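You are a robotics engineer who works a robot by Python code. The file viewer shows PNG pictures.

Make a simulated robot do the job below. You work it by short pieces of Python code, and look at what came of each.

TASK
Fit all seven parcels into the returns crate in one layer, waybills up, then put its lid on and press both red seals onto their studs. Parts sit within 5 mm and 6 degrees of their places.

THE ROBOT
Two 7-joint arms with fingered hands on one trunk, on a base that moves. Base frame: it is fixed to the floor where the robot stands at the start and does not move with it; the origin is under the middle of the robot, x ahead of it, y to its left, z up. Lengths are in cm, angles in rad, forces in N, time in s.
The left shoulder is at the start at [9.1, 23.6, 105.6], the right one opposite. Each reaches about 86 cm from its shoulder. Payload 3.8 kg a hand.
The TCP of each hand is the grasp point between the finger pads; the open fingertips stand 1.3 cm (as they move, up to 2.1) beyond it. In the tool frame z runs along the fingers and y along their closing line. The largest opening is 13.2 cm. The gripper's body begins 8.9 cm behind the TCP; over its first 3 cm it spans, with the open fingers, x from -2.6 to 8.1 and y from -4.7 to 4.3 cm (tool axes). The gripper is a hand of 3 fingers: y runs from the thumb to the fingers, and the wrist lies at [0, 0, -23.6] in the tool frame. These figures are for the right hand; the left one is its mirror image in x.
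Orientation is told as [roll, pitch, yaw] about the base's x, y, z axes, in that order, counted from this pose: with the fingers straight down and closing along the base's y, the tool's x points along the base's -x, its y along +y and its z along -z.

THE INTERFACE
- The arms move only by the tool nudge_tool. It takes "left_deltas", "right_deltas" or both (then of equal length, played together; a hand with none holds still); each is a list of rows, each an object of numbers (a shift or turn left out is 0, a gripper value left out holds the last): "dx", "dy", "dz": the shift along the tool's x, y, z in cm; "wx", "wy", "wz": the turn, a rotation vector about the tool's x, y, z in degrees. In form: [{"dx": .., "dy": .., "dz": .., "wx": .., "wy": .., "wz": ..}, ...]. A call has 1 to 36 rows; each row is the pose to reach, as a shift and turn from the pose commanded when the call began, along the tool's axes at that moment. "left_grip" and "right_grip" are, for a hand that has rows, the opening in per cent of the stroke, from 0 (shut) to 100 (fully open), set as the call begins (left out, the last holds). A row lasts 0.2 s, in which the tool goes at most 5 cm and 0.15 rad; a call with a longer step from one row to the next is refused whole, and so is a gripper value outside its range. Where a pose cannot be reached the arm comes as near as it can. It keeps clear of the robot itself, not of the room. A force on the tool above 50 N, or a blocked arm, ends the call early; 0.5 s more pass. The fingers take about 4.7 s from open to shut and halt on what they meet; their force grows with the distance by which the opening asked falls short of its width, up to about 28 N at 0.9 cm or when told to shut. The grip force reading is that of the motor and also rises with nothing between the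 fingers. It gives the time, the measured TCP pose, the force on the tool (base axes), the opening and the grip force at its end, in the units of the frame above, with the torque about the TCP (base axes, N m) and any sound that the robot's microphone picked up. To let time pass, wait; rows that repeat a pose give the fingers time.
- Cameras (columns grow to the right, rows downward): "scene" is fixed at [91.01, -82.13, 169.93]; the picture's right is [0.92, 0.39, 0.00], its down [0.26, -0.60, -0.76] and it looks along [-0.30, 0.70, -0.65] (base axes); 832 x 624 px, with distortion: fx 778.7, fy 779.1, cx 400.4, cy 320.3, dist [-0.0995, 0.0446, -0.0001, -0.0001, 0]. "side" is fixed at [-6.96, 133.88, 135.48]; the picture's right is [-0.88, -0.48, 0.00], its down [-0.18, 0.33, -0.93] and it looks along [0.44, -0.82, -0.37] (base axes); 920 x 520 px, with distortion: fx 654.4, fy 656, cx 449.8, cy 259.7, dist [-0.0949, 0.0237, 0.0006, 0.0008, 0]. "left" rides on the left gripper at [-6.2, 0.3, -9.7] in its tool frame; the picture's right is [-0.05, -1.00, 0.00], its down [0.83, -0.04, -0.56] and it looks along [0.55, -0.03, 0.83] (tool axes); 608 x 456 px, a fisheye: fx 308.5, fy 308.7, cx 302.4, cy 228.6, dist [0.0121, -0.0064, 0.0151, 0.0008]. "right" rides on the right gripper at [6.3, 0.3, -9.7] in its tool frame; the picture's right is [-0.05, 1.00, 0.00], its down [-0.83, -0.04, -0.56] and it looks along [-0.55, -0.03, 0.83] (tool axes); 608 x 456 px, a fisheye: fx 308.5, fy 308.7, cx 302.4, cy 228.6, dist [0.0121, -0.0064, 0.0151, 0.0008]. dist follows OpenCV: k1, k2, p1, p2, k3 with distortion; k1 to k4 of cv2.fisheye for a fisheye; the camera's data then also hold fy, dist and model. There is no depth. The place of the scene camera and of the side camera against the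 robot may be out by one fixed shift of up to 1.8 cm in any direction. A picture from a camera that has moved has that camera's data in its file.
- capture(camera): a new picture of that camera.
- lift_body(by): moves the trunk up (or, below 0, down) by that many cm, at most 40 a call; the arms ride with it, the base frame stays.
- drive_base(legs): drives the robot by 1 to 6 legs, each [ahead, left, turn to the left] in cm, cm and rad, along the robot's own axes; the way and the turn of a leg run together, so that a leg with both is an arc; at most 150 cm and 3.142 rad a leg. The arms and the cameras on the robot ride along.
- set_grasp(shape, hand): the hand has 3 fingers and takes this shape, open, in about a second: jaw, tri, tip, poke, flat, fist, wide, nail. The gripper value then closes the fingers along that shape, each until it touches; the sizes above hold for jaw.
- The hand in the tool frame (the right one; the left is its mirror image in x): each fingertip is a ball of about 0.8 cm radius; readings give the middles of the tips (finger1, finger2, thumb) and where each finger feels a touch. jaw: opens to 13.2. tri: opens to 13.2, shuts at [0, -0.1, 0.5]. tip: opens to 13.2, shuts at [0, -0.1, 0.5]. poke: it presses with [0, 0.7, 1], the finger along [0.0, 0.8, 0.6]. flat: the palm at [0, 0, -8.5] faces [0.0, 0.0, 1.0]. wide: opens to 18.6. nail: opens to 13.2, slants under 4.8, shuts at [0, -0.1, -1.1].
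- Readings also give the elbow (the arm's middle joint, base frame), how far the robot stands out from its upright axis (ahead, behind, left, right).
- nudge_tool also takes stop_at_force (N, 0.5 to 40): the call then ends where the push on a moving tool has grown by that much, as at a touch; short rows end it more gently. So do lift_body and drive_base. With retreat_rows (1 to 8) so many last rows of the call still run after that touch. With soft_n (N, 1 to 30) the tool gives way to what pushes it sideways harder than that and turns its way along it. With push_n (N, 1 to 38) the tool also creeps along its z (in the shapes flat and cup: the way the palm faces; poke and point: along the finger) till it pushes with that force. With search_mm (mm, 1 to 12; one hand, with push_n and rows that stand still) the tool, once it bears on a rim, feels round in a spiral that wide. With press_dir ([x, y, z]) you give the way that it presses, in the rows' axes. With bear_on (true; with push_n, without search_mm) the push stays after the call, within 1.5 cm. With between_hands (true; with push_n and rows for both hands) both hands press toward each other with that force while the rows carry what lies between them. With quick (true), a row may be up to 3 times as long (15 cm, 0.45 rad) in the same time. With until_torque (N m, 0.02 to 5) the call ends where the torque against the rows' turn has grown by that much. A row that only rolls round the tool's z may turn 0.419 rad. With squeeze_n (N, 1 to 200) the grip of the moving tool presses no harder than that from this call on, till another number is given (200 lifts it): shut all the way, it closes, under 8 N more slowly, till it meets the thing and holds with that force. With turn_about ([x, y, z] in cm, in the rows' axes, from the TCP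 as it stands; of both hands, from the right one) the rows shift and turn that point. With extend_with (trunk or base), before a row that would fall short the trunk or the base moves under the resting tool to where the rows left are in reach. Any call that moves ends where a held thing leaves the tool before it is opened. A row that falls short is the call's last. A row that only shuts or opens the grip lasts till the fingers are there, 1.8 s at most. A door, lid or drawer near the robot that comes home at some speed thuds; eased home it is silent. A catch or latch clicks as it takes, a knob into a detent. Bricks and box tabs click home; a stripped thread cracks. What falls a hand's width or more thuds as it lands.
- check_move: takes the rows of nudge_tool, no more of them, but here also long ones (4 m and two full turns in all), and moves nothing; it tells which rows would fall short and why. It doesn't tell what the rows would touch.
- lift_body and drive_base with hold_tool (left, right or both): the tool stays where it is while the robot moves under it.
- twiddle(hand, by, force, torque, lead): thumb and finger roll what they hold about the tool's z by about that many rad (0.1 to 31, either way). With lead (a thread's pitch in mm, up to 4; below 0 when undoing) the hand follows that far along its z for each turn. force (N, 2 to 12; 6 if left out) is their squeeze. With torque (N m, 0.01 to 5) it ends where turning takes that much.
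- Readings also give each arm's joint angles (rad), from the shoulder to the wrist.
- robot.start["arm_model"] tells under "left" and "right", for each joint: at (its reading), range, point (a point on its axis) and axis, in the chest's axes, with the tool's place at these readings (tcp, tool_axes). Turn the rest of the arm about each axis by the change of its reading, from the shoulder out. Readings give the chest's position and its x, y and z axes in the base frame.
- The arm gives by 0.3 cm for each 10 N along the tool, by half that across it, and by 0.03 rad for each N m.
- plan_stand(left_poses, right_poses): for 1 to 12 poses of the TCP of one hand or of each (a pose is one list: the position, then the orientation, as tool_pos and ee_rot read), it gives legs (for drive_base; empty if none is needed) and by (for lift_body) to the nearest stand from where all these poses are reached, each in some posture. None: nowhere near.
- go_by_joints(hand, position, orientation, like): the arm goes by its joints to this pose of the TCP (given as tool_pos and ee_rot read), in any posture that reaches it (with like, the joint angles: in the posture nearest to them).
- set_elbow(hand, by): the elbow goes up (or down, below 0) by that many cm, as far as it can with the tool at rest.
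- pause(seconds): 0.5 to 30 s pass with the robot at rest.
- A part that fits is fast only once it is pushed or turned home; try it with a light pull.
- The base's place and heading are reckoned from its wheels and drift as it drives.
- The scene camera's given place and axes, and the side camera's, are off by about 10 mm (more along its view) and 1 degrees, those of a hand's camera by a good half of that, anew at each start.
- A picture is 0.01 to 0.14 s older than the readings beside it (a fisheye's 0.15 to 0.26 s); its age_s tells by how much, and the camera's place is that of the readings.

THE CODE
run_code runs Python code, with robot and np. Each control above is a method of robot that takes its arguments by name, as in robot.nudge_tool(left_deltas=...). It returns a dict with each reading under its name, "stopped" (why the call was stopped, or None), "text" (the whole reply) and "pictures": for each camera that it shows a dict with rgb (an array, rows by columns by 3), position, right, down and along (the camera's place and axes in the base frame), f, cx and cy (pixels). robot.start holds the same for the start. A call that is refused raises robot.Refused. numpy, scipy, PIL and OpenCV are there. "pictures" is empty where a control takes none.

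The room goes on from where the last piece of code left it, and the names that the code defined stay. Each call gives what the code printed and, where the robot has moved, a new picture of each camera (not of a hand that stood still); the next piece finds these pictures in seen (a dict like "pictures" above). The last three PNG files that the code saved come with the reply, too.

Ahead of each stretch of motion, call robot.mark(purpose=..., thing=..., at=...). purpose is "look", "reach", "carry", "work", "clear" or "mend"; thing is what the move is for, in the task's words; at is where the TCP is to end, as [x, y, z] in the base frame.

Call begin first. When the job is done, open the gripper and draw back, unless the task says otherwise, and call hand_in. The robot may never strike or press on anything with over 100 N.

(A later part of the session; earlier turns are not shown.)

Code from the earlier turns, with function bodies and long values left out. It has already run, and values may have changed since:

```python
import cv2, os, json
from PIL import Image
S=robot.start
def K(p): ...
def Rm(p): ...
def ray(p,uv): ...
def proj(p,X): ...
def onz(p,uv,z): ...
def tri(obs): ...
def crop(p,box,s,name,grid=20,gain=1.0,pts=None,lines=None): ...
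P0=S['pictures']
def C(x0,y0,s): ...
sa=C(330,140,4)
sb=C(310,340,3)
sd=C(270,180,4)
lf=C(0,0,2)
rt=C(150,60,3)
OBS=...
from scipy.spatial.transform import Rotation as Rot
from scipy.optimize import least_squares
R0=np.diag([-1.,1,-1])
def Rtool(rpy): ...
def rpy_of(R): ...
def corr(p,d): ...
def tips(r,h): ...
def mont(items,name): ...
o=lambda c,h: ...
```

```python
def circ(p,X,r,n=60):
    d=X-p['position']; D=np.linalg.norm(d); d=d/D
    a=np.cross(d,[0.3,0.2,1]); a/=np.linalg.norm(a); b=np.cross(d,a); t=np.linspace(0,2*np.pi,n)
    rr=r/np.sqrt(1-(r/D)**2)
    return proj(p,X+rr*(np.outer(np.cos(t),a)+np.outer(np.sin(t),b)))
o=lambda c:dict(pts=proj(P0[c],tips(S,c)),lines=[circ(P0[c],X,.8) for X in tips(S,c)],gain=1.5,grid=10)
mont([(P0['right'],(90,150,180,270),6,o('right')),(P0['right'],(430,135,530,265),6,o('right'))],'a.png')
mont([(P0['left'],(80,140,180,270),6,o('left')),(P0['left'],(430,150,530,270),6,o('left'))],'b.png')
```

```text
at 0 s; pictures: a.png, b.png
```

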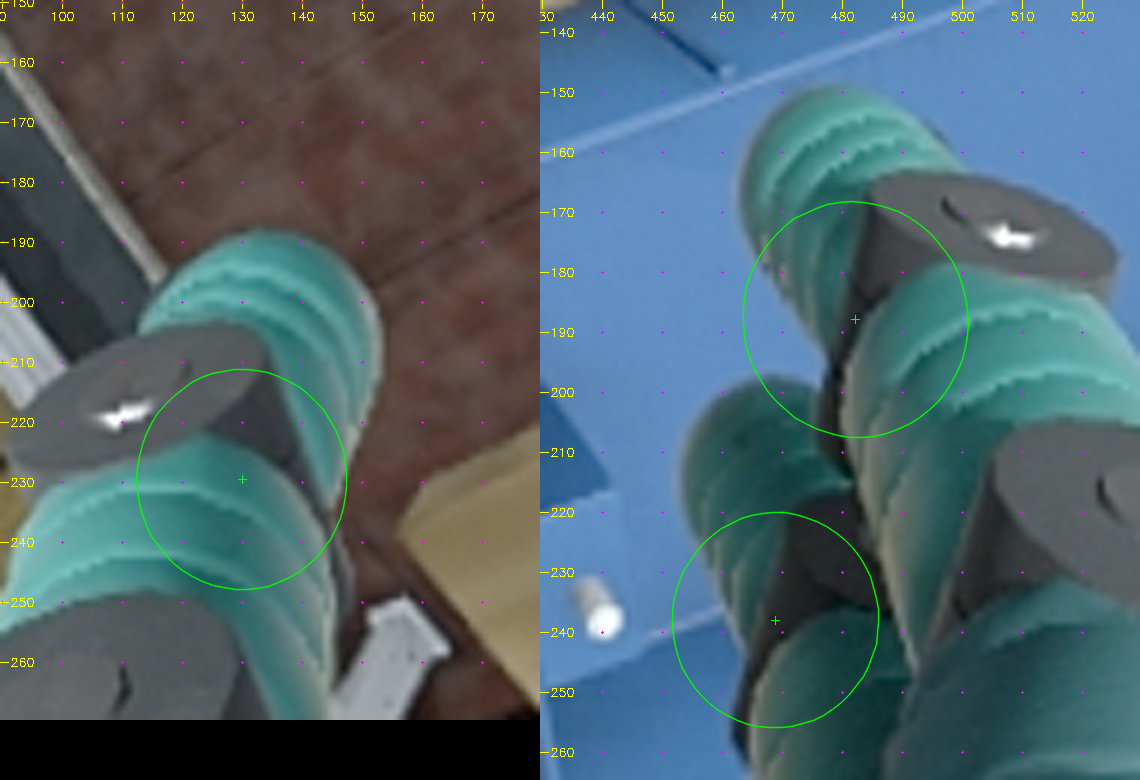

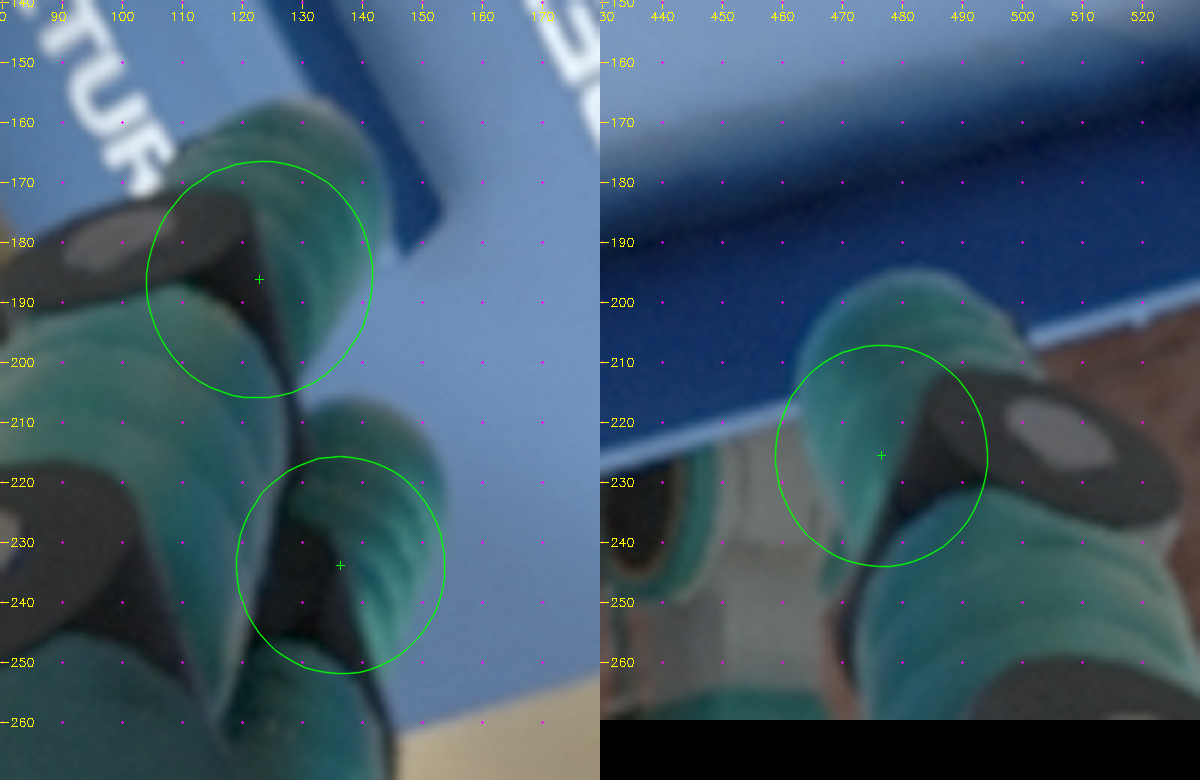

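```python
NT={'right':np.array([[1.2,7.4,.5],[-1.2,7.4,.5],[0,-7.5,.4]]),'left':np.array([[-1.2,7.4,.5],[1.2,7.4,.5],[0,-7.5,.4]])}
def ntips(r,h): return np.array(r[h+'_tool_pos'])+NT[h]@Rtool(r[h+'_ee_rot']).T
TIPOBS=[('scene','right',[(275.1,223.8),(288.9,227.6),(225.9,281.8)],1),
('scene','left',[(461.2,151.6),(449.4,149.6),(425.9,188.4)],1),
('side','right',[(568.2,148.2),(557.9,147.1),(583.4,135.6)],1),
('side','left',[(409.6,222.2),(421.4,223.9),(455.1,200.7)],1),
('right','right',[(481.6,168.5),(469.9,215),(133.8,208.3)],1.5),
('left','left',[(125.8,175.4),(137,224),(482,215)],1.5)]
# boxes: x,y,yaw,du(along table depth),dv(along table length),h ; corner (su,sv,top)
BOX0=dict(crate=[48,22,.37,19,31.5,7],lid=[45,55,.42,32,19,.4],A=[41,73,.39,15,5,6],B=[62,39,.42,8,10,6],G=[67,28,.52,10,5,6],Sm=[76,19,.37,5,7,6],W=[71,0,.35,5,15,6],Y=[87,-16,.37,13,5,6],Bg=[63,-20,.35,8,15,6])
BOBS=[]
def add(n,c,f,L):
    for k,xy in L.items(): BOBS.append((n,c,k,np.array(f(*xy))))
FL,FR,NL,NR=(-1,1,1),(1,1,1),(-1,-1,1),(1,-1,1); fl,fr,nl,nr=(-1,1,0),(1,1,0),(-1,-1,0),(1,-1,0)
add('crate','scene',sa,{FL:(153,336),FR:(537,343),NL:(88,753),NR:(543,768),nl:(94,864),nr:(537,878)})
add('crate','side',sd,{FL:(970,484),FR:(558,464),NL:(990,249),NR:(661,237),fl:(963,608),fr:(562,587)})
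add('crate','left',lf,{FL:(612,520),FR:(470,167),NL:(1135,375),NR:(1139,30)})
add('crate','right',rt,{FL:(1358,130),FR:(1332,448),NL:(781,324),NR:(853,651),nl:(737,272)})
add('lid','scene',sa,{FL:(218,180),FR:(794,188),NR:(831,386)})
add('lid','side',sd,{FL:(896,918),FR:(55,867),NR:(200,624),NL:(918,660)})
add('lid','left',lf,{FR:(46,125),NL:(519,453)})
add('lid','right',rt,{NR:(1300,551),NL:(1336,104)})
add('A','scene',sa,{NR:(688,87),FR:(683,47),nr:(686,166)})
add('A','side',sd,{NR:(174,807),NL:(647,828),FL:(631,905),FR:(131,876),fr:(145,996),fl:(629,1029)})
add('B','scene',sa,{FL:(662,376),FR:(808,378),NR:(843,498),NL:(686,497)})
add('B','side',sd,{NR:(313,388),NL:(461,392),FL:(431,479),FR:(279,474),fr:(283,569),fl:(433,572)})
add('G','scene',sa,{FL:(661,537),FR:(869,525),NR:(893,586),NL:(674,599),nl:(668,690)})
add('G','side',sd,{NR:(322,323),NL:(511,326),FL:(508,361),FR:(312,361),fl:(506,457)})
add('Sm','scene',sa,{FL:(857,660),FR:(964,666),NR:(981,778),NL:(866,773),nl:(858,855),nr:(966,857)})
add('Sm','side',sd,{NR:(335,260),NL:(414,263),FL:(381,310),FR:(302,306)})
add('W','scene',sb,{FL:(489,62),FR:(579,63),NR:(594,277),NL:(495,276),nl:(492,342),nr:(586,345)})
add('W','right',rt,{FL:(749,685),FR:(767,740),NR:(515,815),NL:(491,766),nl:(485,703),fl:(731,625)})
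add('W','side',sd,{FL:(648,222),FR:(576,220),NL:(687,146),fr:(578,297)})
add('Y','scene',sb,{FL:(640,461),FR:(909,466),NR:(932,550),NL:(646,547),nl:(635,618),nr:(911,625)})
add('Y','right',rt,{FL:(364,866),FR:(441,951),NR:(385,969),NL:(300,886),nl:(304,823),fl:(362,808)})
add('Y','side',sd,{FR:(448,84),NR:(457,64),fr:(449,156)})
add('Bg','scene',sb,{FL:(188,272),FR:(339,277),NR:(335,534),NL:(168,532),nl:(172,601),nr:(335,603)})
add('Bg','right',rt,{FL:(346,582),FR:(415,683),NR:(176,757),NL:(100,673),nl:(122,605),fl:(353,518)})
add('Bg','side',sd,{FR:(808,139),fr:(807,218),fl:(918,222)})
def corner(b,k,zt):
    c,s=np.cos(b[2]),np.sin(b[2]); u,v=k[0]*b[3]/2,k[1]*b[4]/2
    return np.array([b[0]+c*u-s*v,b[1]+s*u+c*v,zt+k[2]*b[5]])
CN=['scene','side','left','right']; BN=list(BOX0); PN=['sF','sN','hL','hR','seal1','seal2','tNL']
def unpack(x):
    D={c:x[6*i:6*i+6] for i,c in enumerate(CN)}; zt=x[24]
    B={n:x[25+6*i:31+6*i] for i,n in enumerate(BN)}; o=25+6*len(BN)
    Pt={n:x[o+3*i:o+3*i+3] for i,n in enumerate(PN)}
    return D,zt,B,Pt
def res(x):
    D,zt,B,Pt=unpack(x); Q={c:corr(P0[c],D[c]) for c in CN}; r=[]
    for n,c,k,uv in BOBS: r+=list((proj(Q[c],corner(B[n],k,zt))[0]-uv)/.6)
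    for n in PN:
        for c,uv in OBS[n].items(): r+=list((proj(Q[c],Pt[n])[0]-uv)/.6)
    for c,h,uv,s in TIPOBS: r+=list(((proj(Q[c],ntips(S,h))-uv)/s).ravel())
    for c in CN:
        f=1.5 if c in('scene','side') else .6
        r+=list(D[c][:3]/f)+list(D[c][3:]/(.0175*min(f,1)))
    return np.array(r)
x0=np.r_[np.zeros(24),77,np.concatenate([BOX0[n] for n in BN]),np.concatenate([tri([(P0[c],np.array(uv)) for c,uv in OBS[n].items()])[0] for n in PN])]
sol=least_squares(res,x0,loss='soft_l1'); D,zt,B,Pt=unpack(sol.x)
np.set_printoptions(precision=3,suppress=True,linewidth=150)
sdv=np.sqrt(np.diag(np.linalg.inv(sol.jac.T@sol.jac))); Ds,zs,Bs,Ps=unpack(sdv)
print(np.sqrt(np.mean(sol.fun**2)),zt,zs)
for c in CN: print(c,D[c],Ds[c])
for n in BN: print(n,B[n],Bs[n])
for n in PN: print(n,Pt[n])
for i,(n,c,k,uv) in enumerate(BOBS):
    e=sol.fun[2*i:2*i+2]*.6
    if np.abs(e).max()>1: print(n,c,k,e)
print(sol.fun[-24-36:-24].reshape(-1,6))
```

```text
0.817133680746266 78.23521335248356 0.1066734574216728
scene [ 0.06   0.876 -0.363 -0.005  0.009 -0.001] [0.384 0.23  0.405 0.002 0.003 0.002]
side [ 0.7    0.115  0.059 -0.006 -0.006 -0.008] [0.372 0.206 0.442 0.002 0.003 0.002]
left [-0.071  0.499  0.117 -0.004  0.009 -0.002] [0.072 0.066 0.068 0.003 0.002 0.003]
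right [-0.24   0.892 -0.181  0.004 -0.008 -0.001] [0.076 0.059 0.079 0.002 0.002 0.002]
crate [47.576 21.738  0.36  18.899 31.818  6.321] [0.061 0.059 0.003 0.065 0.078 0.068]
lid [44.509 54.33   0.38  32.816 19.915  0.138] [0.112 0.122 0.004 0.132 0.133 0.071]
A [40.338 68.791  0.386 17.745  4.896  5.103] [0.152 0.164 0.008 0.113 0.159 0.086]
B [62.48  38.391  0.435  7.345 10.148  4.978] [0.099 0.141 0.009 0.093 0.19  0.075]
G [66.559 28.755  0.49   9.945  4.658  5.386] [0.1   0.132 0.013 0.103 0.156 0.073]
Sm [75.259 21.372  0.344  4.686  7.433  4.686] [0.118 0.14  0.011 0.086 0.143 0.071]
W [70.061 -0.807  0.36   4.734 15.169  5.011] [0.127 0.099 0.006 0.077 0.098 0.067]
Y [ 86.909 -16.984   0.374  12.455   4.699   5.294] [0.208 0.133 0.008 0.094 0.099 0.093]
Bg [ 62.885 -20.483   0.379   7.335  15.091   5.271] [0.14  0.103 0.004 0.066 0.095 0.079]
sF [41.305 34.726 85.829]
sN [53.787  8.838 85.776]
hL [31.705 47.874 78.484]
hR [57.324 60.785 78.453]
seal1 [59.985  1.05  78.801]
seal2 [89.209 -8.223 78.88 ]
tNL [ 56.943 -33.751  77.402]
crate left (-1, -1, 1) [-1.616 -0.253]
crate right (-1, 1, 1) [ 0.386 -1.397]
lid right (-1, -1, 1) [0.332 1.26 ]
A side (1, -1, 1) [-0.405 -1.031]
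B side (1, -1, 1) [1.138 0.441]
G side (1, -1, 1) [0.627 1.156]
G side (-1, 1, 1) [-1.066 -0.27 ]
Sm scene (-1, -1, 1) [ 1.019 -0.097]
W right (-1, -1, 1) [-1.527  0.585]
W side (-1, 1, 1) [ 1.089 -0.012]
Y scene (1, 1, 1) [ 1.431 -0.123]
Y scene (1, -1, 0) [-0.562 -1.424]
Y right (-1, 1, 1) [-1.669  1.825]
Y right (1, 1, 1) [0.391 1.649]
Y right (-1, -1, 1) [-1.264 -0.134]
Bg right (-1, -1, 0) [0.468 1.059]
[[ 0.005  0.004  0.179 -0.351  0.272 -0.411]
 [ 0.333  0.201  0.118 -0.213 -0.121 -0.653]
 [ 0.183 -0.136 -0.115 -0.141  0.279 -0.119]
 [ 0.089 -0.466  0.242 -0.209  0.205 -0.492]
 [-0.865 -0.854 -0.763  0.561  0.511 -0.037]
 [-0.386 -0.862  0.255  0.194 -0.578  0.66 ]]
at 0 s; pictures: none, as the robot has not moved
```

```python
SZ=dict(A=(7,2),B=(3,4),G=(4,2),Sm=(2,3),W=(2,6),Y=(5,2),Bg=(3,6))
def tilings():
    g=np.zeros((7,12),int); g[2:4,11]=-1; g[3:5,0]=-1; out=[]
    def rec(left,pl):
        e=np.argwhere(g.T==0)
        if len(e)==0: out.append(dict(pl)); return
        j,i=e[0]
        for n in left:
            for a,b in {SZ[n],SZ[n][::-1]}:
                if i+a<=7 and j+b<=12 and (g[i:i+a,j:j+b]==0).all():
                    g[i:i+a,j:j+b]=1; pl[n]=(int(i),int(j),a,b); rec([m for m in left if m!=n],pl); g[i:i+a,j:j+b]=0; del pl[n]
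    rec(list(SZ),{}); return out
TL=tilings(); print(len(TL))
for t in TL:
    g=np.full((7,12),'##',object)
    for n,(i,j,a,b) in t.items(): g[i:i+a,j:j+b]=n.ljust(2)
    print(t); print('\n'.join(' '.join(g[i,::-1]) for i in range(6,-1,-1)))
Q={c:corr(P0[c],D[c]) for c in CN}
print('table corners',onz(Q['scene'],[sb(21,655),sb(1181,675),sa(160,42)],zt),onz(Q['side'],[(139,461),(522,492),(527,214)],zt))
print('shelf',tri([(Q['scene'],np.array(sb(901,233))),(Q['side'],np.array((417,88)))]))
crop(P0['side'],(20,0,460,400),3,'a.png',gain=1.3)
```

```text
2
{'B': (0, 0, 3, 4), 'G': (5, 0, 2, 4), 'Sm': (3, 1, 2, 3), 'A': (0, 4, 7, 2), 'W': (0, 6, 2, 6), 'Y': (2, 6, 2, 5), 'Bg': (4, 6, 3, 6)}
Bg Bg Bg Bg Bg Bg A  A  G  G  G  G 
Bg Bg Bg Bg Bg Bg A  A  G  G  G  G 
Bg Bg Bg Bg Bg Bg A  A  Sm Sm Sm ##
## Y  Y  Y  Y  Y  A  A  Sm Sm Sm ##
## Y  Y  Y  Y  Y  A  A  B  B  B  B 
W  W  W  W  W  W  A  A  B  B  B  B 
W  W  W  W  W  W  A  A  B  B  B  B 
{'Bg': (0, 0, 3, 6), 'W': (5, 0, 2, 6), 'Y': (3, 1, 2, 5), 'A': (0, 6, 7, 2), 'G': (0, 8, 2, 4), 'Sm': (2, 8, 2, 3), 'B': (4, 8, 3, 4)}
B  B  B  B  A  A  W  W  W  W  W  W 
B  B  B  B  A  A  W  W  W  W  W  W 
B  B  B  B  A  A  Y  Y  Y  Y  Y  ##
## Sm Sm Sm A  A  Y  Y  Y  Y  Y  ##
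## Sm Sm Sm A  A  Bg Bg Bg Bg Bg Bg
G  G  G  G  A  A  Bg Bg Bg Bg Bg Bg
G  G  G  G  A  A  Bg Bg Bg Bg Bg Bg
table corners [[ 57.283 -34.193  78.235]
 [105.532 -15.079  78.235]
 [ 15.303  71.592  78.235]] [[ 63.084  91.348  78.235]
 [ 15.012  72.16   78.235]
 [ 56.922 -34.962  78.235]]
shelf (array([ 88.947, -27.81 , 112.95 ]), [array([-4.8,  1.6]), array([-1.6, -0.6])])
at 0 s; pictures: a.png
```

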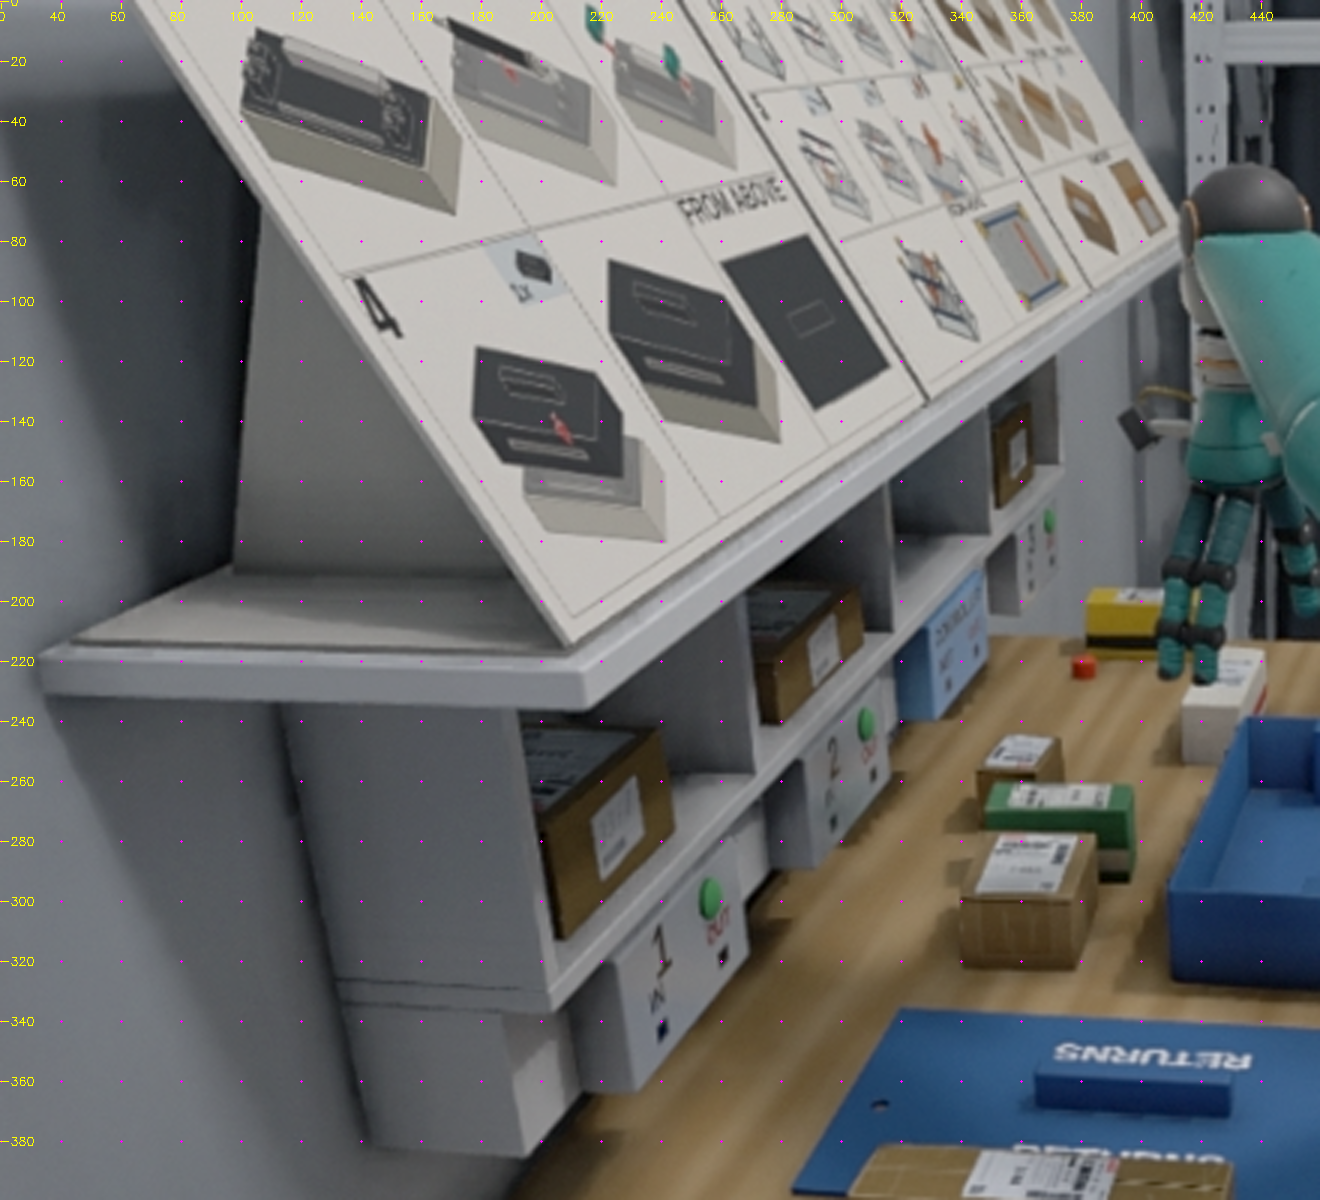

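```python
TY=0.376
RT=Rot.from_euler('z',TY).as_matrix()
def T2W(p): return np.array(p,float)@RT.T
def W2T(p): return np.array(p,float)@RT
def line_uz(obs):
    A=[];b=[]
    for p,uv in obs:
        d=W2T(ray(p,uv)[0]); o=W2T(p['position']); n=np.array([d[2],-d[0]]); n/=np.linalg.norm(n); A.append(n); b.append(n@o[[0,2]])
    x=np.linalg.lstsq(np.array(A),np.array(b),rcond=None)[0]; return x,np.array(A)@x-b
x,e=line_uz([(Q['scene'],sb(901,233)),(Q['scene'],sa(868,42)),(Q['side'],(213.5,223.5)),(Q['side'],(410,82))]); print('shelf edge',x,e)
print(W2T(onz(Q['scene'],[sb(901,233)],x[1])),W2T(onz(Q['side'],[(213.5,223.5),(33,219)],x[1])))
def onu(p,uv,u):
    d=W2T(ray(p,uv)); o=W2T(p['position']); return o+d*((u-o[0])/d[:,0])[:,None]
def onv(p,uv,v):
    d=W2T(ray(p,uv)); o=W2T(p['position']); return o+d*((v-o[1])/d[:,1])[:,None]
print('box3 corner',W2T(tri([(Q['scene'],np.array(sb(1038,450))),(Q['side'],np.array((368,188)))])[0]))
print('green btn',W2T(tri([(Q['right'],np.array((336,415))),(Q['side'],np.array((369.5,173)))])[0]),W2T(tri([(Q['right'],np.array(rt(1305,790))),(Q['side'],np.array((308.5,240.5)))])[0]))
for n in BN: print(n,W2T([B[n][0],B[n][1],0])[:2],np.degrees(B[n][2]-TY).round(1))
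for n in PN: print(n,W2T(Pt[n]))
print('belly',onv(Q['side'],[(647,240),(655,290),(680,335),(619,465)],0),onv(Q['side'],[(619,465)],12),onv(Q['scene'],[(262,405),(268,507)],12),W2T(onz(Q['scene'],[(268,507),(226,572)],2)))
```

```text
shelf edge [ 72.104 115.446] [ 0.102 -0.098 -0.195  0.192]
[[ 72.211 -60.616 115.446]] [[ 71.752  69.855 115.446]
 [ 91.979  69.952 115.446]]
box3 corner [ 85.118 -47.035  86.723]
green btn [ 81.819 -37.493  93.388] [81.769 14.424 93.293]
crate [52.235  2.75 ] -0.9
lid [61.35 34.19] 0.2
A [62.78  49.173] 0.6
B [72.213 12.766] 3.4
G [72.469  2.306] 6.5
Sm [77.85  -7.756] -1.8
W [ 64.87  -26.477] -0.9
Y [ 74.601 -47.711] -0.1
Bg [ 50.971 -42.144] 0.1
sF [51.171 17.133 85.829]
sN [ 53.275 -11.531  85.776]
hL [47.07  32.887 78.484]
hR [75.639 35.489 78.453]
seal1 [ 56.18  -21.05   78.801]
seal2 [ 79.957 -40.407  78.88 ]
tNL [ 40.571 -52.303  77.402]
belly [[16.298  0.    90.457]
 [13.514  0.    79.53 ]
 [ 7.075  0.    69.296]
 [16.608  0.    34.281]] [[19.007 12.    43.832]] [[17.506 12.    38.879]
 [14.116 12.    -0.428]] [[14.694 10.248  2.   ]
 [ 7.443 -9.365  2.   ]]
at 0 s; pictures: none, as the robot has not moved
```

```python
se=C(20,0,3)
b=onu(Q['side'],[se(283,705),se(337,985),se(371,1145)],92.2); print(b)
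v=b[:,1].mean()
print(onv(Q['side'],[se(516,712),se(550,988),se(553,1012),se(502,1015),se(522,1157)],v))
print(onv(Q['side'],[se(581,672),se(585,709)],69.9))
print('box faces',onu(Q['side'],[se(622,945),se(637,1090),se(749,960),se(738,835),se(812,867),se(890,772),se(936,718),se(988,655),se(1020,613),se(1058,565)],82.2))
print('dividers',onu(Q['side'],[se(750,775),se(890,632),se(990,535),se(1060,465),se(1055,360)],80.2))
crop(P0['right'],(270,280,608,456),4,'a.png',gain=1.3)
crop(P0['scene'],(570,380,832,600),4,'b.png',gain=1.3)
mont([(P0['scene'],(400,0,510,200),5,dict(gain=1.3)),(P0['side'],(540,0,650,160),6,dict(gain=1.5))],'c.png')
```

```text
[[ 92.2    56.866 109.091]
 [ 92.2    57.075  96.144]
 [ 92.2    57.103  87.985]]
[[ 81.557  57.015 109.16 ]
 [ 82.028  57.015  96.587]
 [ 82.076  57.015  95.421]
 [ 84.515  57.015  95.119]
 [ 84.804  57.015  87.895]]
[[ 71.749  69.9   115.444]
 [ 71.791  69.9   114.165]]
box faces [[ 82.2    49.701  95.025]
 [ 82.2    50.389  87.665]
 [ 82.2    35.627  87.171]
 [ 82.2    35.09   94.353]
 [ 82.2    25.012  87.986]
 [ 82.2     9.422  87.944]
 [ 82.2    -1.633  87.786]
 [ 82.2   -16.416  87.736]
 [ 82.2   -27.069  87.97 ]
 [ 82.2   -41.553  88.134]]
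dividers [[ 80.2    37.283  98.731]
 [ 80.2    13.015  98.847]
 [ 80.2   -11.871  98.645]
 [ 80.2   -35.646  98.654]
 [ 80.2   -35.543 107.655]]
at 0 s; pictures: a.png, b.png, c.png
```

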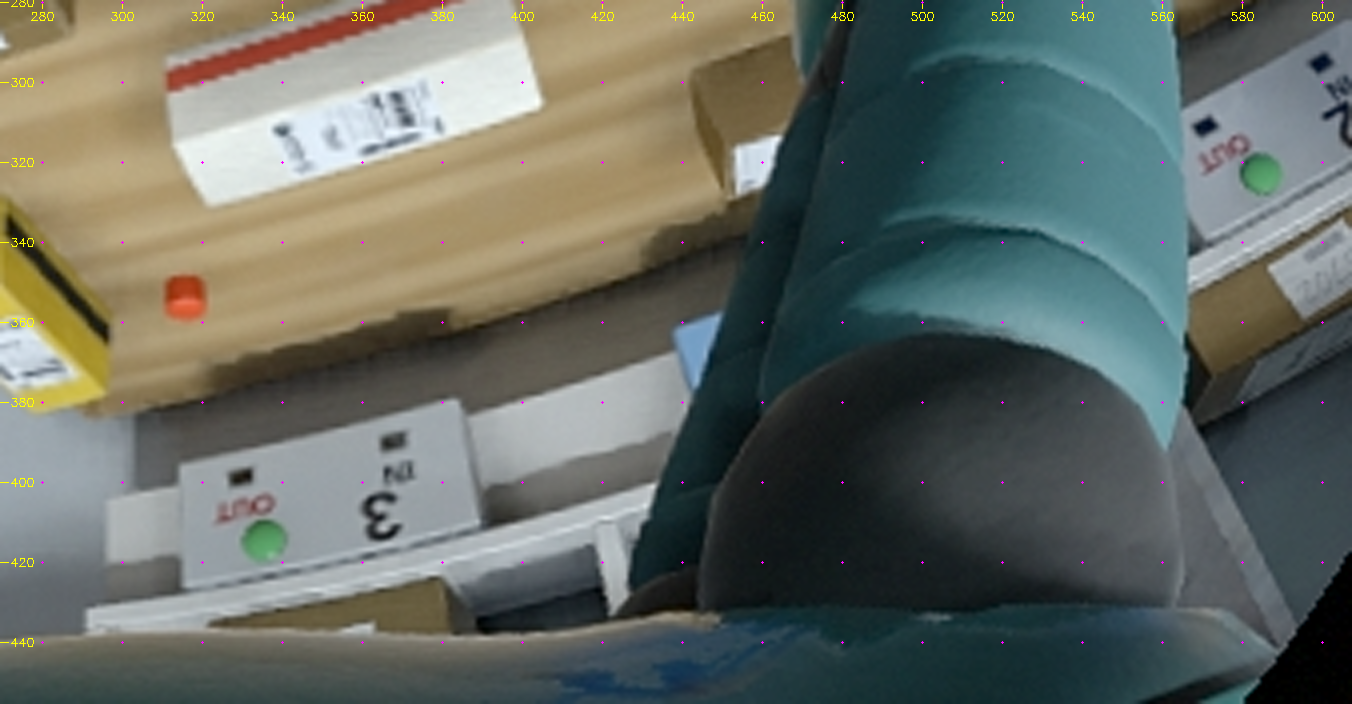

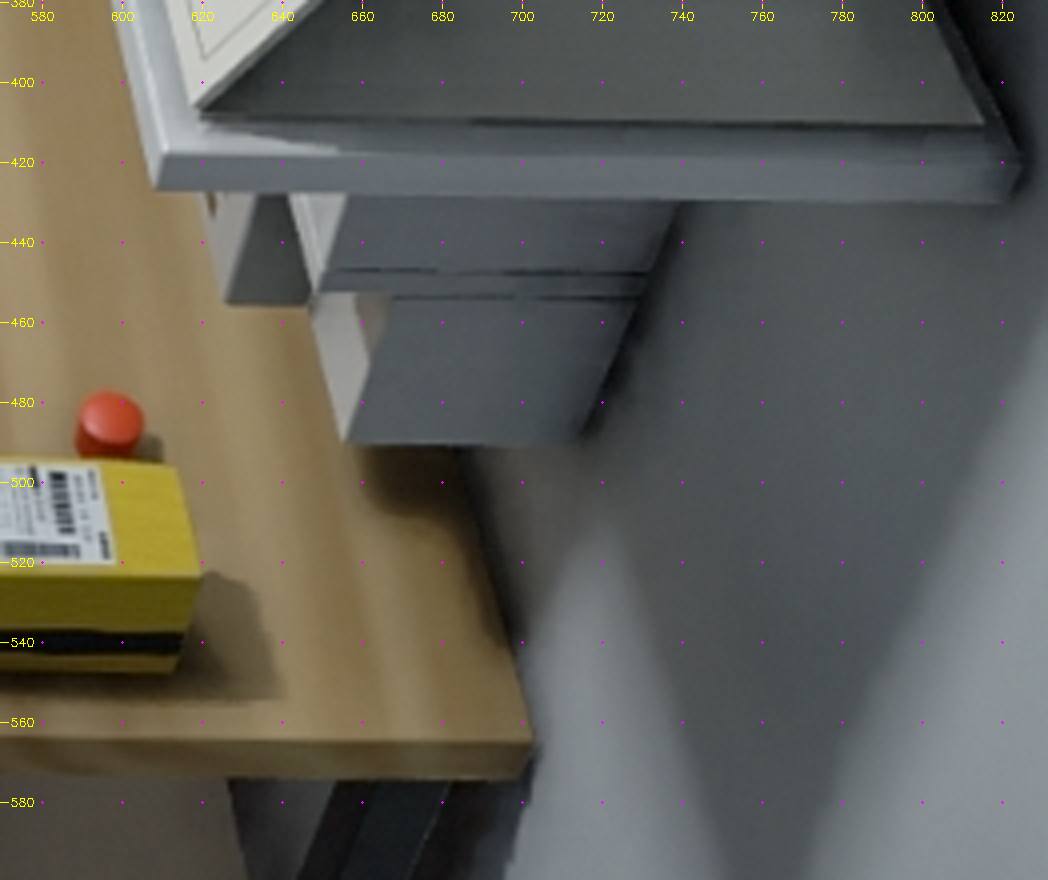

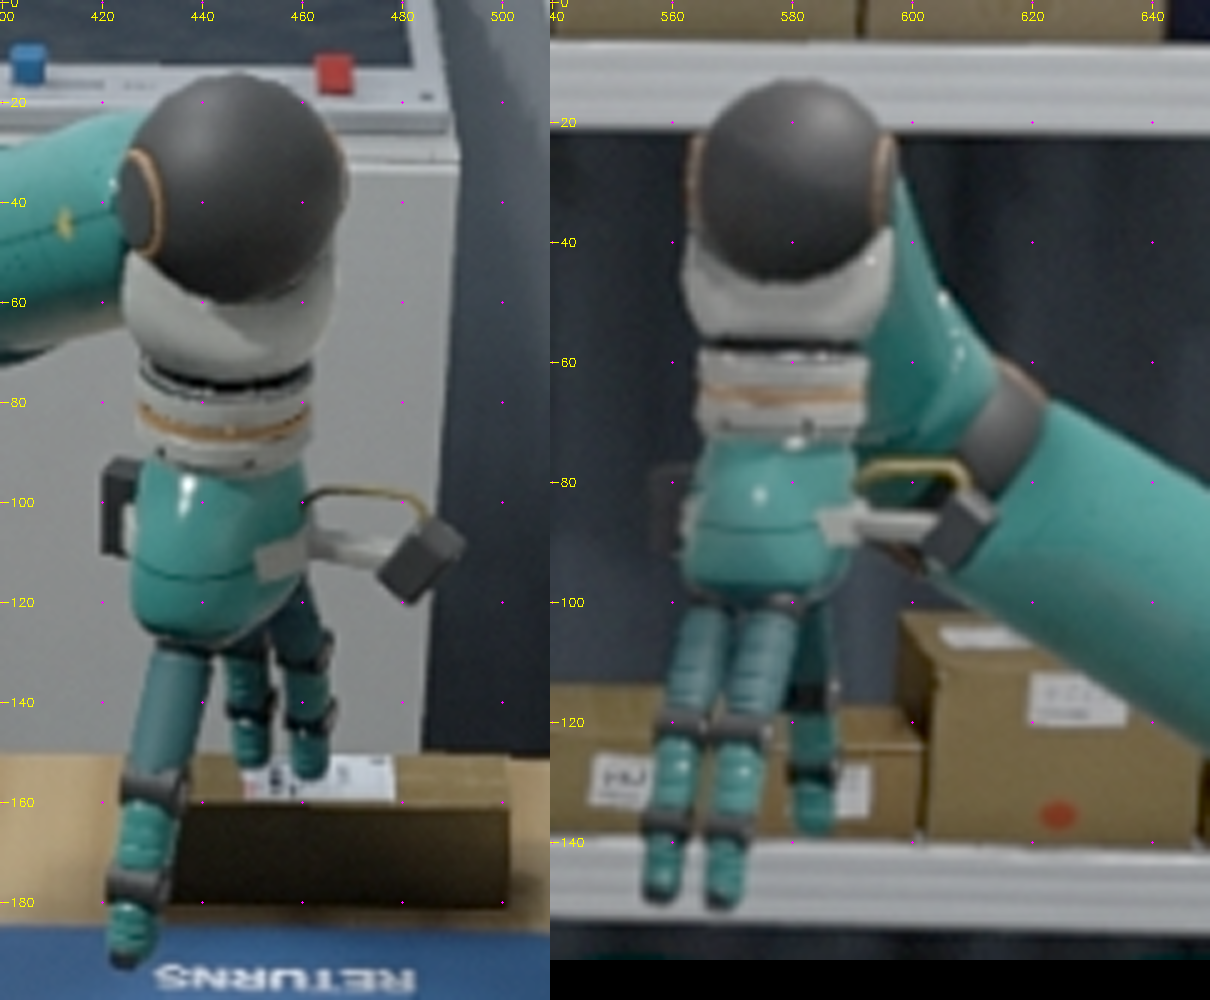

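```python
AM=S['arm_model']
def fk(h,q):
    m=AM[h]; R=np.eye(3); t=np.zeros(3); pts=[]
    for i in range(7):
        p=np.array(m['point'][i]); a=np.array(m['axis'][i]); a=a/np.linalg.norm(a)
        pts.append(R@p+t)
        Ri=Rot.from_rotvec(a*(q[i]-m['at'][i])).as_matrix()
        t=t+R@(p-Ri@p); R=R@Ri
    return R@np.array(m['tcp'])+t, R@np.array(m['tool_axes']).T, np.array(pts)
CH0=(np.array(S['chest position']),np.array(S['chest axes']).T)
for h in('left','right'):
    p,R,pts=fk(h,S[h+'_joint angles']); print(CH0[0]+CH0[1]@p,rpy_of(CH0[1]@R),CH0[0]+CH0[1]@pts[3])
def RT_(yaw,tilt=0,roll=0):
    # table-frame tool rotation: yaw in degrees, then tilt (fingers pointing away from the robot)
    return Rot.from_euler('x',roll,degrees=True).as_matrix()@Rot.from_euler('y',-tilt,degrees=True).as_matrix()@Rot.from_euler('z',yaw,degrees=True).as_matrix()@R0
def ik(h,p,R,ch,q0):
    pc=ch[1].T@(np.array(p)-ch[0]); Rc=ch[1].T@R; lo,hi=np.array(AM[h]['range']).T
    q0=np.clip(q0,lo+1e-3,hi-1e-3)
    def f(q):
        a,b,_=fk(h,q); return np.r_[a-pc,30*Rot.from_matrix(b@Rc.T).as_rotvec(),.1*(q-q0)]
    s=least_squares(f,q0,bounds=(lo,hi)); return s.x,np.linalg.norm(s.fun[:6]),ch[0]+ch[1]@fk(h,s.x)[2][3]
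ch=(CH0[0]+[11,-3,0],CH0[1])
tests=dict(left=[('A',(62.8,49.2,83),0,0),('Ah',(52.2,5.3,92),0,0),('Ap',(52.2,5.3,83),0,0),('mid',(62,5,92),90,0),('G',(72.5,2.3,84),186,0),('Gh',(46,13.2,92),90,0),('Gp',(46,13.2,87),90,0),('B',(72.2,12.8,84),93,0),('Bp',(57.6,13,87),90,0),('lid',(61.3,34.2,81),0,0),('lidp',(52.2,2.7,88),90,0)],
right=[('Sm',(77.8,-7.8,83.5),0,10),('Smh',(51,11.9,92),0,10),('Smp',(51,11.9,87),0,10),('Y',(74.6,-47.7,83),0,0),('Yp',(53.5,-3.7,83),-90,0),('W',(64.9,-26.5,84),-90,0),('Wp',(58.7,-5,87),-90,0),('Bg',(51,-42,84),-90,0),('Bgh',(47,-5,92),-90,0),('s1',(56.2,-21,80.5),0,0),('s2',(79.3,-40.4,80.5),0,25),('s2p',(52.6,-11.5,89),0,25)])
for h,L in tests.items():
    q=np.array(S[h+'_joint angles'])
    for n,p,y,t in L:
        q,e,el=ik(h,p,RT_(y,t),ch,q); print(h,n,q.round(2),round(e,2),el.round(0))
```

```text
[ 48.064  34.073 100.059] [ 0.001 -0.     0.002] [ 26.703  50.281 110.469]
[ 36.175  -8.668 106.306] [ 0.001  0.001 -0.003] [ 36.992 -35.855 117.481]
left A [ 1.3   1.61 -0.79  1.38 -1.49  1.55 -1.44] 0.0 [ 33.  50. 107.]
left Ah [ 1.93  0.96 -0.98  2.07 -1.39  1.81  0.01] 0.0 [ 49.  34. 108.]
left Ap [ 1.77  0.94 -1.09  2.12 -1.6   1.69 -0.01] 0.0 [ 49.  35. 103.]
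left mid [ 1.98  0.89 -1.06  1.69 -1.48  1.79  1.26] 0.0 [ 50.  32. 109.]
left G [ 1.95  0.63 -1.15  1.14 -1.66  1.67  2.6 ] 0.0 [ 52.  24. 105.]
left Gh [ 1.76  1.21 -0.77  2.38 -1.27  1.82  1.61] 0.0 [ 44.  42. 107.]
left Gp [ 1.65  1.2  -0.83  2.42 -1.43  1.76  1.6 ] 0.0 [ 44.  42. 105.]
left B [ 1.82  0.87 -1.05  1.32 -1.68  1.71  0.88] 0.0 [ 50.  33. 104.]
left Bp [ 1.75  1.13 -0.97  2.   -1.52  1.74  1.26] 0.0 [ 46.  40. 105.]
left lid [ 1.46  1.54 -0.98  1.78 -1.52  1.48 -0.95] 0.0 [ 35.  49. 107.]
left lidp [ 1.97  0.91 -1.14  2.06 -1.45  1.67  1.6 ] 0.0 [ 50.  32. 108.]
right Sm [ 2.03  0.61 -1.33  1.05  1.47 -1.45 -0.68] 0.0 [ 52. -29. 107.]
right Smh [ 2.31  0.32 -1.27  1.6   1.62 -1.64  0.21] 0.0 [ 51. -18. 114.]
right Smp [ 2.23  0.3  -1.34  1.63  1.54 -1.57  0.24] 0.0 [ 51. -18. 111.]
right Y [ 1.83  1.22 -1.3   0.9   1.67 -1.53 -1.48] 0.0 [ 45. -48. 107.]
right Yp [ 2.03  0.76 -1.34  1.92  1.62 -1.52  1.61] 0.0 [ 52. -34. 108.]
right W [ 1.9   1.26 -1.32  1.73  1.67 -1.5   0.9 ] 0.0 [ 44. -48. 109.]
right Wp [ 2.1   0.79 -1.33  1.75  1.7  -1.56  1.42] 0.0 [ 51. -34. 111.]
right Bg [ 1.9   1.92 -1.51  2.16  1.74 -1.33  0.65] 0.0 [ 26. -57. 114.]
right Bgh [ 2.4   0.88 -1.47  2.12  1.94 -1.4   1.72] 0.0 [ 49. -35. 120.]
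right s1 [ 2.08  1.26 -1.63  2.08  1.65 -1.28 -0.32] 0.0 [ 44. -47. 112.]
right s2 [ 1.93  1.35 -1.63  1.4   1.55 -0.89 -1.02] 0.0 [ 42. -50. 110.]
right s2p [ 2.3   1.05 -1.52  2.43  1.37 -1.45  0.35] 0.0 [ 47. -40. 117.]
at 0 s; pictures: none, as the robot has not moved
```

```python
def show(r,hands=('left','right')):
    print('t',r['time_s'],'stopped:',r['stopped'])
    for h in hands:
        if h+'_tool_pos' not in r: continue
        R=RT.T@Rtool(r[h+'_ee_rot'])
        print(h,'T',W2T(r[h+'_tool_pos']).round(2),'rpy',np.degrees(rpy_of(R)).round(2),'F',W2T(r[h+'_ft_force']).round(1),'tq',r[h+'_wrist_torque'],'gap',r[h+'_finger_gap'],'gf',r[h+'_finger_force'])
        print('   tips',r[h+'_fingertips'],'q',r[h+'_joint angles'],'elbow',W2T(r[h+'_elbow']).round(0))
    known={'stopped','time_s','text','pictures','trunk travel left (down, up)','robot x, y, heading','stands out','chest position','chest axes'}|{h+k for h in('left','right') for k in('_tool_pos','_ee_rot','_ft_force','_wrist_torque','_finger_gap','_finger_force','_shape','_fingertips','_joint angles','_elbow')}
    ex={k:v for k,v in r.items() if k not in known}
    if ex: print('   extra',ex)
tg=T2W([11,-3,0])[:2]-[.13,.14]; th=.376
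V=np.array([[np.sin(th),-(1-np.cos(th))],[1-np.cos(th),np.sin(th)]])/th
a,l=np.linalg.solve(V,tg); print(a,l)
robot.mark(purpose='reach',thing='the long brown parcel (stand square to the table)',at=T2W([59,31,100.1]).round(1).tolist())
r=robot.drive_base(legs=[[float(a),float(l),th]]); show(r); print(r['text'])
```

```text
11.279314136543857 -1.0104791525986871
t 1.9 stopped: None
left T [ 58.84  31.29 100.14] rpy [-0.06 -0.06  0.46] F [ 0.2 -0.7  0.3] tq [0.02, 0.0, 0.02] gap 13.19 gf 0.0
   tips [[-1.15, 7.38, 0.51], [1.2, 7.33, 0.53], [-0.06, -7.51, 0.41]] q [1.71, 1.491, -0.654, 1.754, -1.36, 2.011, -0.812] elbow [ 37.  48. 110.]
right T [ 47.19 -11.46 106.42] rpy [-0.06  0.    0.4 ] F [ 0.4  0.8 -0.6] tq [-0.01, -0.01, 0.03] gap 13.18 gf 0.1
   tips [[1.24, 7.42, 0.5], [-1.25, 7.41, 0.49], [0.01, -7.51, 0.39]] q [2.251, 0.986, -0.869, 1.998, 2.119, -1.95, 0.126] elbow [ 48. -39. 117.]
time_s: 1.9
left_tool_pos: [43.24, 50.71, 100.14]
left_ee_rot: [-0.001, -0.001, 0.384]
left_ft_force: [0.5, -0.6, 0.3]
left_wrist_torque: [0.02, 0.0, 0.02]
left_finger_gap: 13.19
left_finger_force: 0.0
left_shape: jaw
left_fingertips: [[-1.15, 7.38, 0.51], [1.2, 7.33, 0.53], [-0.06, -7.51, 0.41]]
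left_joint angles: [1.71, 1.491, -0.654, 1.754, -1.36, 2.011, -0.812]
left_elbow: [16.87, 57.76, 110.41]
right_tool_pos: [48.1, 6.67, 106.42]
right_ee_rot: [-0.001, 0.0, 0.383]
right_ft_force: [0.1, 0.9, -0.6]
right_wrist_torque: [-0.01, -0.01, 0.03]
right_finger_gap: 13.18
right_finger_force: 0.1
right_shape: jaw
right_fingertips: [[1.24, 7.42, 0.5], [-1.25, 7.41, 0.49], [0.01, -7.51, 0.39]]
right_joint angles: [2.251, 0.986, -0.869, 1.998, 2.119, -1.95, 0.126]
right_elbow: [59.16, -18.32, 117.47]
trunk travel left (down, up): [-35.7, 12.4]
robot x, y, heading: [11.33, 1.22, 0.383]
stands out: [56.9, 28.0, 57.5, 42.8]
chest position: [15.64, 2.73, 105.65]
chest axes: [[0.8151, 0.3288, -0.477], [-0.3742, 0.9274, 0.0], [0.4423, 0.1785, 0.8789]]
at 2 s; pictures: scene, right, left, side
```

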